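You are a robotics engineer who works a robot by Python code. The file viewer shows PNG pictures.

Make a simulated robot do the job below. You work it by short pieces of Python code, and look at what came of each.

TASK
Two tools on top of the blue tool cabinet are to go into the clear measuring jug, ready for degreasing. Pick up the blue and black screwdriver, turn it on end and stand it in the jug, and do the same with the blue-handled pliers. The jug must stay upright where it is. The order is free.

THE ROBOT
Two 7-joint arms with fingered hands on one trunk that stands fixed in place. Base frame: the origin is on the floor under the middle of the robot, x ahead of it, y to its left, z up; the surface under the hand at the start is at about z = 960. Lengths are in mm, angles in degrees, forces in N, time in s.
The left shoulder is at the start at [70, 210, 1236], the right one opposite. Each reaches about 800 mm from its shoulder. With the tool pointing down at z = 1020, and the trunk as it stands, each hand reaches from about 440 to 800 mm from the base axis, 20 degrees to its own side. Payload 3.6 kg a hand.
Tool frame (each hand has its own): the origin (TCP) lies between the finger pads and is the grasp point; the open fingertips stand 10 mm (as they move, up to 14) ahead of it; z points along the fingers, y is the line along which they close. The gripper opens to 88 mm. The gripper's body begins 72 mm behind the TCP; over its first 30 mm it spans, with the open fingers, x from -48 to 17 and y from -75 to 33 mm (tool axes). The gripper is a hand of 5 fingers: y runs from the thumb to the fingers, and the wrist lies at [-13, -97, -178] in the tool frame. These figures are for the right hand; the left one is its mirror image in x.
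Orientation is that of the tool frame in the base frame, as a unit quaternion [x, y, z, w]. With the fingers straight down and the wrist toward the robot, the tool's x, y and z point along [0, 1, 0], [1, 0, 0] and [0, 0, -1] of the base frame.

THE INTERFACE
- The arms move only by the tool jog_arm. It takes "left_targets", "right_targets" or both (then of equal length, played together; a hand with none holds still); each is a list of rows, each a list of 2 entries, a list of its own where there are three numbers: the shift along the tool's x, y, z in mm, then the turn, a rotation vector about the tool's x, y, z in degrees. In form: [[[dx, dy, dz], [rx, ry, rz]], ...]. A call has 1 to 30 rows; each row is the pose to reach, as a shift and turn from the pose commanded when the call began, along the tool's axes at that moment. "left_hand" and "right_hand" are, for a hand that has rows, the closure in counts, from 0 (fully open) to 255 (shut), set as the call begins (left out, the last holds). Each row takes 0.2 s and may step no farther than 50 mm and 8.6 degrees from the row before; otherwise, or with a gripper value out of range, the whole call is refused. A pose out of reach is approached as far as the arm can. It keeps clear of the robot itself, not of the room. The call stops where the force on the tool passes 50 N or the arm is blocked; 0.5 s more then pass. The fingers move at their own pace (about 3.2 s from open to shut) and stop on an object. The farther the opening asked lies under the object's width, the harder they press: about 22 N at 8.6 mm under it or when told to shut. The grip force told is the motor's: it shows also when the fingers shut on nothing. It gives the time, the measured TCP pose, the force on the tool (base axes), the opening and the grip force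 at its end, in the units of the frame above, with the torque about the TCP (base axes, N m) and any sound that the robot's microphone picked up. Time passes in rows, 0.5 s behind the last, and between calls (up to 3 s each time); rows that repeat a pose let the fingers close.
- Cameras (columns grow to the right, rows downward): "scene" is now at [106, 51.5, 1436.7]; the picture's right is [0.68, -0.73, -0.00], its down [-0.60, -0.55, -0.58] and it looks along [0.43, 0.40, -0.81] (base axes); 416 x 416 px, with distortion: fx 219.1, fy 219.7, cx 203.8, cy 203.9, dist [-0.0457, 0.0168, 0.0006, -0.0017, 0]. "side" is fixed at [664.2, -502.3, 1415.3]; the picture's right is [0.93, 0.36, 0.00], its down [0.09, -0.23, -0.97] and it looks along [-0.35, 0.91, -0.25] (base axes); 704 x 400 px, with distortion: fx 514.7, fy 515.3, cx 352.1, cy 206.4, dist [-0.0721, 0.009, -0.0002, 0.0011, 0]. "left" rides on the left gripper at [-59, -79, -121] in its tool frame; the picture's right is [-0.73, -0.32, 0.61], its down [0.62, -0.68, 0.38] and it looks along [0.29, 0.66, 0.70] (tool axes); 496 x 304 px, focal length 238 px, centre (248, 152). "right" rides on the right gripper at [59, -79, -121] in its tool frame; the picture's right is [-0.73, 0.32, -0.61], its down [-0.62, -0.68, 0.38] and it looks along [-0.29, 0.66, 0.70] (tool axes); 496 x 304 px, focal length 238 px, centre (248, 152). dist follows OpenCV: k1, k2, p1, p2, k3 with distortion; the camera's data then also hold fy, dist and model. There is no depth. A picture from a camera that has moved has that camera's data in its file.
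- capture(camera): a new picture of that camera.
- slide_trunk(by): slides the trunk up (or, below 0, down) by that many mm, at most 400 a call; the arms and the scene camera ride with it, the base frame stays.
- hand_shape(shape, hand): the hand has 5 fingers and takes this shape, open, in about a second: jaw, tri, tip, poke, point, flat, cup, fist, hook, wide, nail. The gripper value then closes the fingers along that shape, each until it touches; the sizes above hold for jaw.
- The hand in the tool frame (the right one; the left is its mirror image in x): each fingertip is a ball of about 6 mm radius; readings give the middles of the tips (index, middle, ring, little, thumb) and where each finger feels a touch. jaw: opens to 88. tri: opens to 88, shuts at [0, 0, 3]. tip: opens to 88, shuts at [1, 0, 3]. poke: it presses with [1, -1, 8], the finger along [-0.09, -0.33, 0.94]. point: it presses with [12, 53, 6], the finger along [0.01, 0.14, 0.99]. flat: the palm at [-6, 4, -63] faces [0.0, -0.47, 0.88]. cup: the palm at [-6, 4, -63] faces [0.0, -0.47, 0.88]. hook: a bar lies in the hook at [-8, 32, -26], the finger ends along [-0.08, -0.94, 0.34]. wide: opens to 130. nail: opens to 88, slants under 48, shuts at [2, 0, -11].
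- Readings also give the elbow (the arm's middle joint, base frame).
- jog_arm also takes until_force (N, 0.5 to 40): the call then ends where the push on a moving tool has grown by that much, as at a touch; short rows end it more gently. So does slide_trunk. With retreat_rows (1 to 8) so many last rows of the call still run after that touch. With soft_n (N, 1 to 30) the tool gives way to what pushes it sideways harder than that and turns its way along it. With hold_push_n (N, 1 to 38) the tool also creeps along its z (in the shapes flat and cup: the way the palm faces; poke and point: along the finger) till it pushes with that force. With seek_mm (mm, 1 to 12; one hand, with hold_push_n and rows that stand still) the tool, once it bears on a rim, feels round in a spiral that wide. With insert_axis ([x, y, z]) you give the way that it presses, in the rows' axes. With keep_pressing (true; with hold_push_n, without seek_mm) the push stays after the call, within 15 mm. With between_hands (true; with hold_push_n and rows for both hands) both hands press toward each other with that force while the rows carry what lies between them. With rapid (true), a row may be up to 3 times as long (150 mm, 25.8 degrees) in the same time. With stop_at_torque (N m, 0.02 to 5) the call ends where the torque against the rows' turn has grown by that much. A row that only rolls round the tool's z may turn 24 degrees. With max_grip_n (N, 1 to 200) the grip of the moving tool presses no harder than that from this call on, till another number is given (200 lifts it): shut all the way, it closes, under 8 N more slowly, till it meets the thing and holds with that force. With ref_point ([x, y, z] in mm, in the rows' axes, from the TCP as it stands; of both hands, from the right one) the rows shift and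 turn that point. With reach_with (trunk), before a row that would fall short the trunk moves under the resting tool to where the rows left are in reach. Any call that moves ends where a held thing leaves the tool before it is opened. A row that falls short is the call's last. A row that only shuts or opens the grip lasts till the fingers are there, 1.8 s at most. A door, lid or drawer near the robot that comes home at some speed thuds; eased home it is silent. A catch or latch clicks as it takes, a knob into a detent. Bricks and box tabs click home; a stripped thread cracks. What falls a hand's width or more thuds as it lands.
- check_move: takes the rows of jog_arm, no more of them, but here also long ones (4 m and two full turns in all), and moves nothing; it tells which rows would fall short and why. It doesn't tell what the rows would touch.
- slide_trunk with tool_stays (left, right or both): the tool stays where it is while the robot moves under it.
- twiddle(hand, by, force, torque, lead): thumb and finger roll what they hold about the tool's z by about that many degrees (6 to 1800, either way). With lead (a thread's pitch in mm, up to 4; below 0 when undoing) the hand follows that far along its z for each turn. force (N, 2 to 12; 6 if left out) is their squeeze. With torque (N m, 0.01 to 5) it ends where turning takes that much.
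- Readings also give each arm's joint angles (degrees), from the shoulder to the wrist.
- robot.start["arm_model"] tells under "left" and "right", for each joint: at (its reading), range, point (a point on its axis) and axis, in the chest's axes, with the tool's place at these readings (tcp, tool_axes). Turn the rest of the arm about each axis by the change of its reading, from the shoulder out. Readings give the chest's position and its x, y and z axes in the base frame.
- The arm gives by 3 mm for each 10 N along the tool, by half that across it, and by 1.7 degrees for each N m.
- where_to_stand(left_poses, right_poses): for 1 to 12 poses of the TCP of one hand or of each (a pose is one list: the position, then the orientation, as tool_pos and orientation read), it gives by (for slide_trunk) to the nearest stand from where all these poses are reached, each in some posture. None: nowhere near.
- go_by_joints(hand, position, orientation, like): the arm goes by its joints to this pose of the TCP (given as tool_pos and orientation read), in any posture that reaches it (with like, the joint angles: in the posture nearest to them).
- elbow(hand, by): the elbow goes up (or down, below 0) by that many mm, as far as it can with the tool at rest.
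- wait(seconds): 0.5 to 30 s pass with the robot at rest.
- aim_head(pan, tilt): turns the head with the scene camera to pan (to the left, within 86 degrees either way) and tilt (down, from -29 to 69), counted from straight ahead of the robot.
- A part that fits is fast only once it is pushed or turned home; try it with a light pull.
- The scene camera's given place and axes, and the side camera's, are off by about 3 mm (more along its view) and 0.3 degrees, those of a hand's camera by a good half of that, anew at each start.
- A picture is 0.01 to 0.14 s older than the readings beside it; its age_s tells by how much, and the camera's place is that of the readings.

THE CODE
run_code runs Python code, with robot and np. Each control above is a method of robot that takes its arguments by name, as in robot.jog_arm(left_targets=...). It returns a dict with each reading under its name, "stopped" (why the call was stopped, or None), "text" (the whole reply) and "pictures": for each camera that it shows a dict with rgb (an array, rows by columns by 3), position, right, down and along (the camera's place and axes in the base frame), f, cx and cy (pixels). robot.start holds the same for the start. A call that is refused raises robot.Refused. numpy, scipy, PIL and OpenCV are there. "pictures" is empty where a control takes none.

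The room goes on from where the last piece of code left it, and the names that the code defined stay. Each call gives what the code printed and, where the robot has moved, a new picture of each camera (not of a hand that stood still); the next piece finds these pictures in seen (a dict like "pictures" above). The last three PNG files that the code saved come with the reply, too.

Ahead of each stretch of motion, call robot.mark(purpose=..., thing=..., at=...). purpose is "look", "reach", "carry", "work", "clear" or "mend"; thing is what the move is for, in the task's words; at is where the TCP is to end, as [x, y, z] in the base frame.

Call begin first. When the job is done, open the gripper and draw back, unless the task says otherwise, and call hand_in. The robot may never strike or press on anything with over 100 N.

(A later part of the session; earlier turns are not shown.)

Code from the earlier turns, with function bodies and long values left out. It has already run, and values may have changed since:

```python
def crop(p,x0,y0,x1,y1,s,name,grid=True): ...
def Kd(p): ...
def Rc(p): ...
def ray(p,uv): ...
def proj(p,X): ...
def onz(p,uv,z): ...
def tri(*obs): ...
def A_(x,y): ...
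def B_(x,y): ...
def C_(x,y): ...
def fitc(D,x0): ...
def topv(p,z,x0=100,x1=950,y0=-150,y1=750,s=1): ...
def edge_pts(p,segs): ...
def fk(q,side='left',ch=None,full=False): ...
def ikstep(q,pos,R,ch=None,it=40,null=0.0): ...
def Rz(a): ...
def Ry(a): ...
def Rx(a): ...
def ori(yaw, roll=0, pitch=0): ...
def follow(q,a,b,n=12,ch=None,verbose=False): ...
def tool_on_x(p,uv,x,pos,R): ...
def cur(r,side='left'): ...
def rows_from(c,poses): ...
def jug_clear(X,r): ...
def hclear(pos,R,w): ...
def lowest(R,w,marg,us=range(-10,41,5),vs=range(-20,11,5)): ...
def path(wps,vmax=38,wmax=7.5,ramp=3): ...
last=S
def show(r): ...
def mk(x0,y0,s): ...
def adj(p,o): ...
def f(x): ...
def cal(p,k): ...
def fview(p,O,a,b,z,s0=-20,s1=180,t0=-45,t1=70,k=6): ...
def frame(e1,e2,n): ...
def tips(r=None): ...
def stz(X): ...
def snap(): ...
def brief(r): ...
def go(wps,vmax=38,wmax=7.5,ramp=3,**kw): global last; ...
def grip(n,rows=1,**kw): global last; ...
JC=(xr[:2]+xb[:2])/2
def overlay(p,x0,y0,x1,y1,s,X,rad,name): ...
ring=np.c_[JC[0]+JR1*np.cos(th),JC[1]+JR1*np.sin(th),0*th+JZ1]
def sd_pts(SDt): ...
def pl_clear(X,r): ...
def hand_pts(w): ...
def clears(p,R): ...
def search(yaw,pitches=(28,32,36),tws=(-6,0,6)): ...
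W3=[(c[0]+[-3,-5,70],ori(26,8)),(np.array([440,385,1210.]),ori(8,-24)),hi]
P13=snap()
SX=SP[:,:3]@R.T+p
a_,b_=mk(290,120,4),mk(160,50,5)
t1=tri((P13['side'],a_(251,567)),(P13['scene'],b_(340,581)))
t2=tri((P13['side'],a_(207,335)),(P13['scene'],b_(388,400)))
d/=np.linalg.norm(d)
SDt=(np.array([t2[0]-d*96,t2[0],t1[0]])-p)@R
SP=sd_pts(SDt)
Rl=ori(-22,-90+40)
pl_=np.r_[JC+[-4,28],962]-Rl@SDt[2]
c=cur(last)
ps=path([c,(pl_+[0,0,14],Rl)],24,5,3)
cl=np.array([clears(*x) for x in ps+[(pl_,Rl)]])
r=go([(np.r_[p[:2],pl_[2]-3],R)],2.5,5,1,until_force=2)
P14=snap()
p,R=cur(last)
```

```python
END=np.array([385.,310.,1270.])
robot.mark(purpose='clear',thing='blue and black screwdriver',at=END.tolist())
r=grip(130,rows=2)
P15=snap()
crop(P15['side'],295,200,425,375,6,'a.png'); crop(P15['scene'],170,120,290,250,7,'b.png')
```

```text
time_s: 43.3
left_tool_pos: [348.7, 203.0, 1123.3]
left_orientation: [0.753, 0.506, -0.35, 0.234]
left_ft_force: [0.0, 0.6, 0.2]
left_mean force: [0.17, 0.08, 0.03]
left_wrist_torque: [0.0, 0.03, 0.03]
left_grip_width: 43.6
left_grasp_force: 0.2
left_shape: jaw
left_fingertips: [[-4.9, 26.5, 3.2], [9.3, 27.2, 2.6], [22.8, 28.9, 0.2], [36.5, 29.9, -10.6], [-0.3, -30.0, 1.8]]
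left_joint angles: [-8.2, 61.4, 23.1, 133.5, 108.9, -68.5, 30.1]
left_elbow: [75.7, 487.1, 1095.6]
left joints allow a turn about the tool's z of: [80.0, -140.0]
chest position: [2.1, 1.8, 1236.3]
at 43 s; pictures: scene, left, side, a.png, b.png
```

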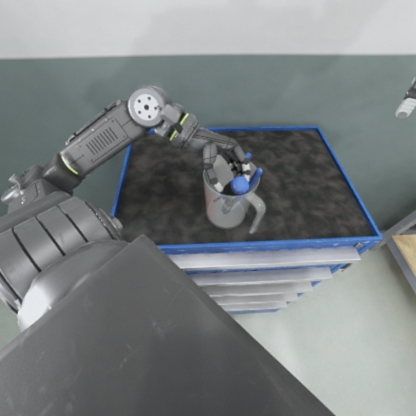

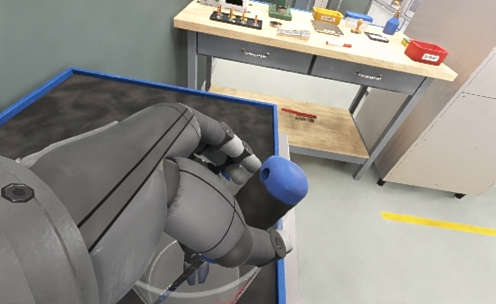

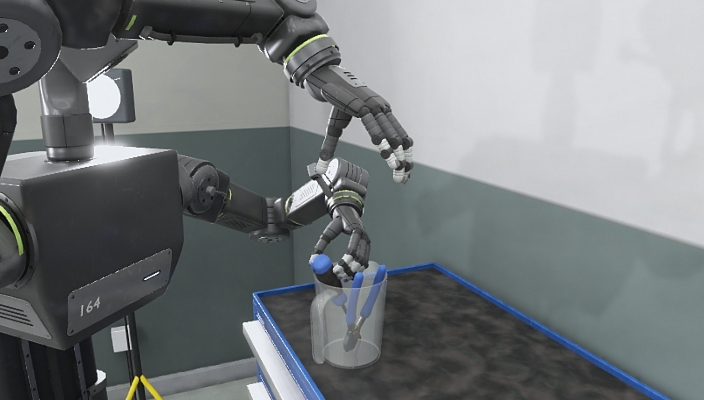

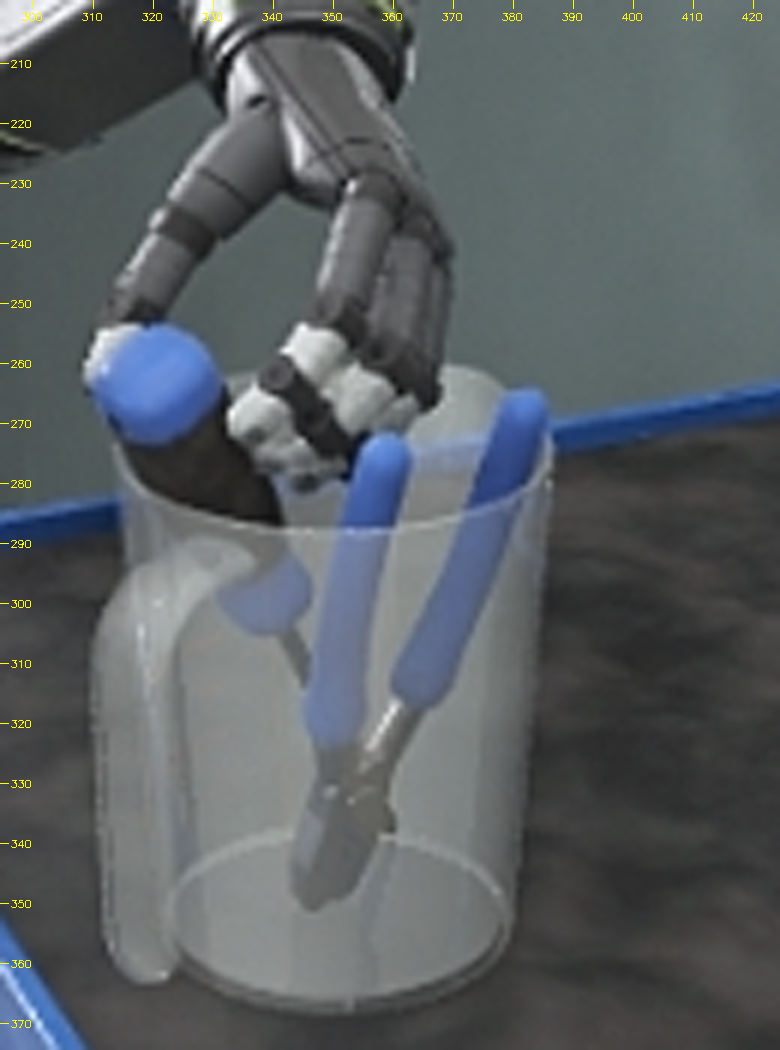

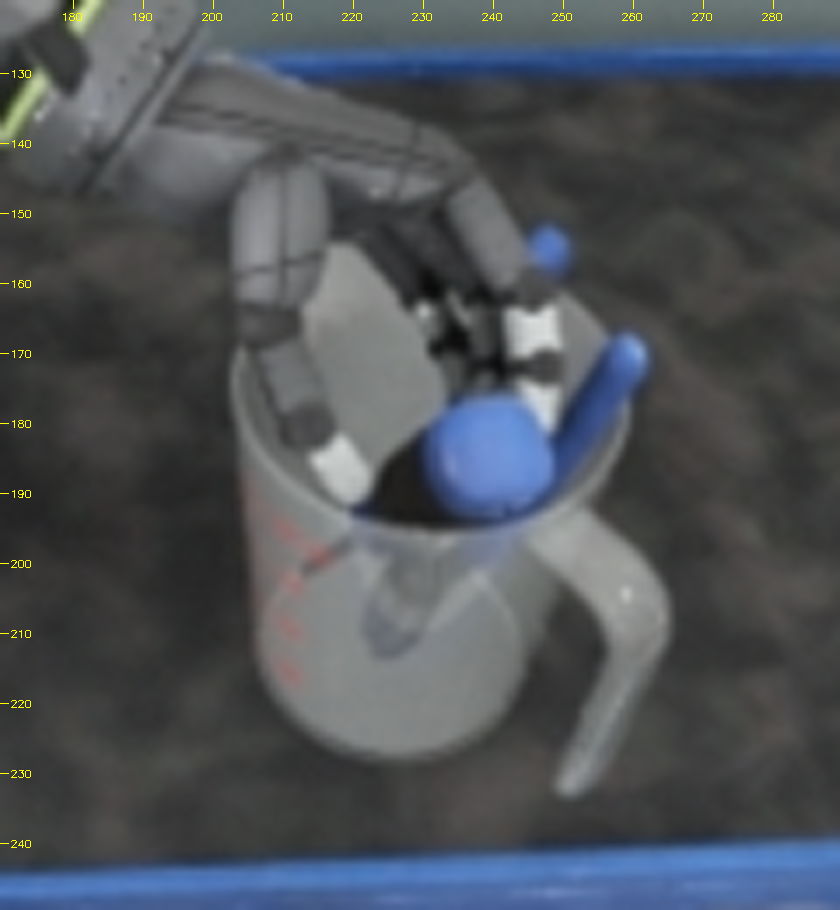

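```python
p,R=cur(last)
o1=(p-40*R[:,2]+[0,0,25],R); o2=(END,ori(-18,-40))
print([clears(*x)[:2].round().tolist() for x in path([(p,R),o1],10,5,1)])
print(robot.check_move(left_targets=rows_from((p,R),[o1,o2]))['text'])
r=go([o1],22,5,2)
assert r['stopped'] is None
r=go([o2],35,6,2,left_hand=0)
P16=snap()
crop(P16['side'],295,230,425,380,6,'a.png'); crop(P16['scene'],170,130,290,250,7,'b.png')
```

```text
[[19.0, 20.0], [28.0, 24.0], [37.0, 27.0], [41.0, 29.0], [45.0, 33.0], [50.0, 38.0]]
every row is in reach
left fingertips at the last pose, as now bent (base frame): [[409.0, 296.0, 1272.0], [412.0, 306.0, 1263.0], [417.0, 318.0, 1256.0], [424.0, 333.0, 1255.0], [357.0, 317.0, 1269.0]]
4 rows
time_s: 44.6
left_tool_pos: [361.5, 233.8, 1174.8]
left_orientation: [0.753, 0.506, -0.35, 0.234]
left_ft_force: [0.4, 0.3, 0.4]
left_wrist_torque: [0.0, 0.0, 0.01]
left_grip_width: 43.0
left_grasp_force: 0.0
left_shape: jaw
left_fingertips: [[-4.9, 26.5, 3.2], [9.3, 27.2, 2.6], [22.8, 28.9, 0.2], [36.5, 29.9, -10.6], [0.1, -28.4, 2.2]]
left_joint angles: [-4.8, 70.0, 27.1, 126.8, 119.5, -69.9, 28.6]
left_elbow: [87.6, 504.1, 1145.1]
left joints allow a turn about the tool's z of: [70.0, -120.0]
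chest position: [3.1, 2.7, 1234.2]
5 rows
time_s: 46.0
left_tool_pos: [383.3, 307.4, 1268.9]
left_orientation: [0.758, 0.554, -0.277, 0.204]
left_ft_force: [-0.1, -0.8, -0.2]
left_wrist_torque: [-0.01, 0.0, -0.01]
left_grip_width: 85.5
left_grasp_force: 0.1
left_shape: jaw
left_fingertips: [[-5.1, 48.4, 2.7], [9.9, 49.6, 2.2], [22.8, 50.6, -0.3], [34.6, 45.9, -15.2], [-0.1, -51.4, 1.0]]
left_joint angles: [-0.9, 86.2, 35.7, 110.6, 127.8, -78.8, 24.6]
left_elbow: [94.4, 519.4, 1234.4]
left joints allow a turn about the tool's z of: [50.0, -10.0]
chest position: [1.6, 2.1, 1235.7]
at 46 s; pictures: scene, left, side, a.png, b.png
```

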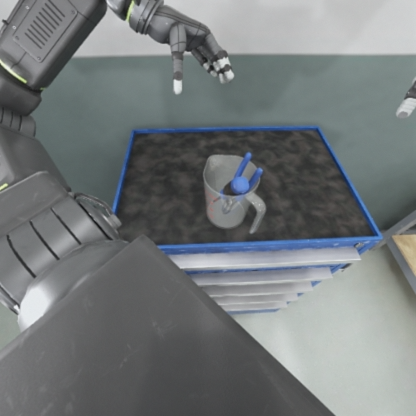

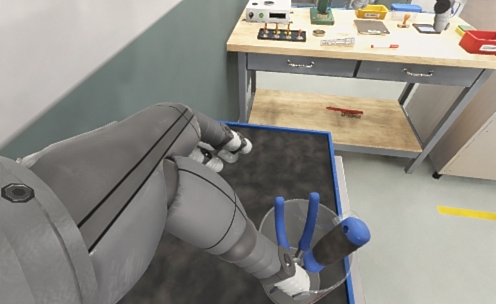

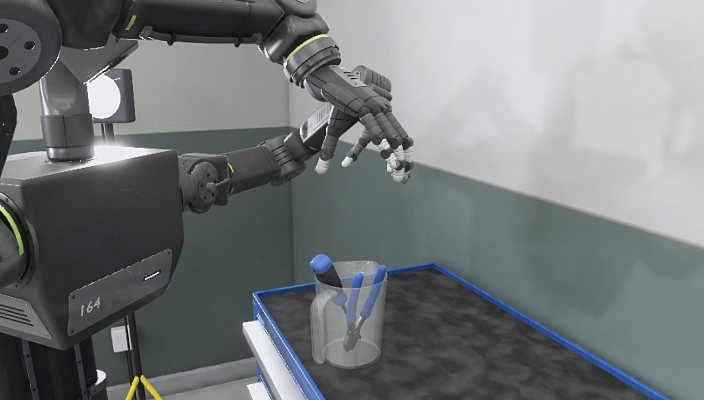

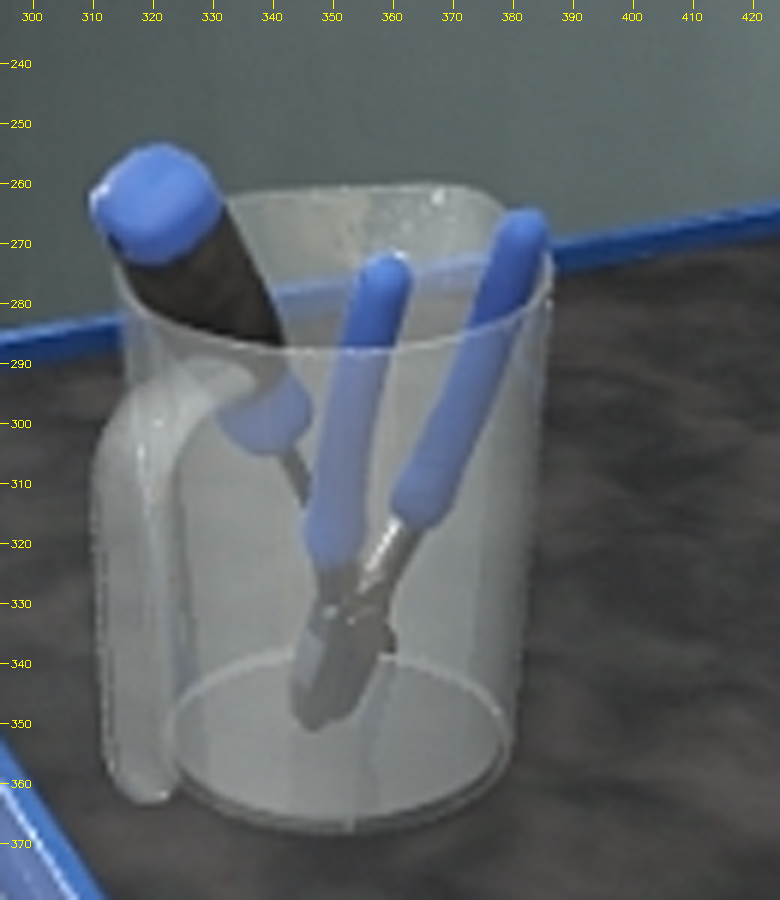

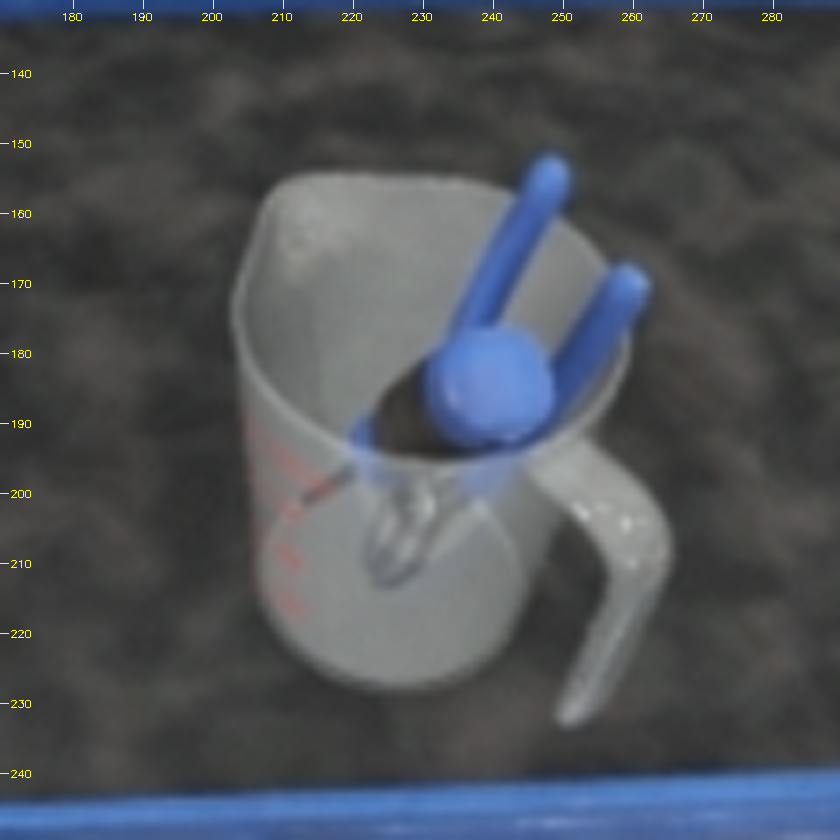

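Request:
hand_in()

```text
Handed in.
```

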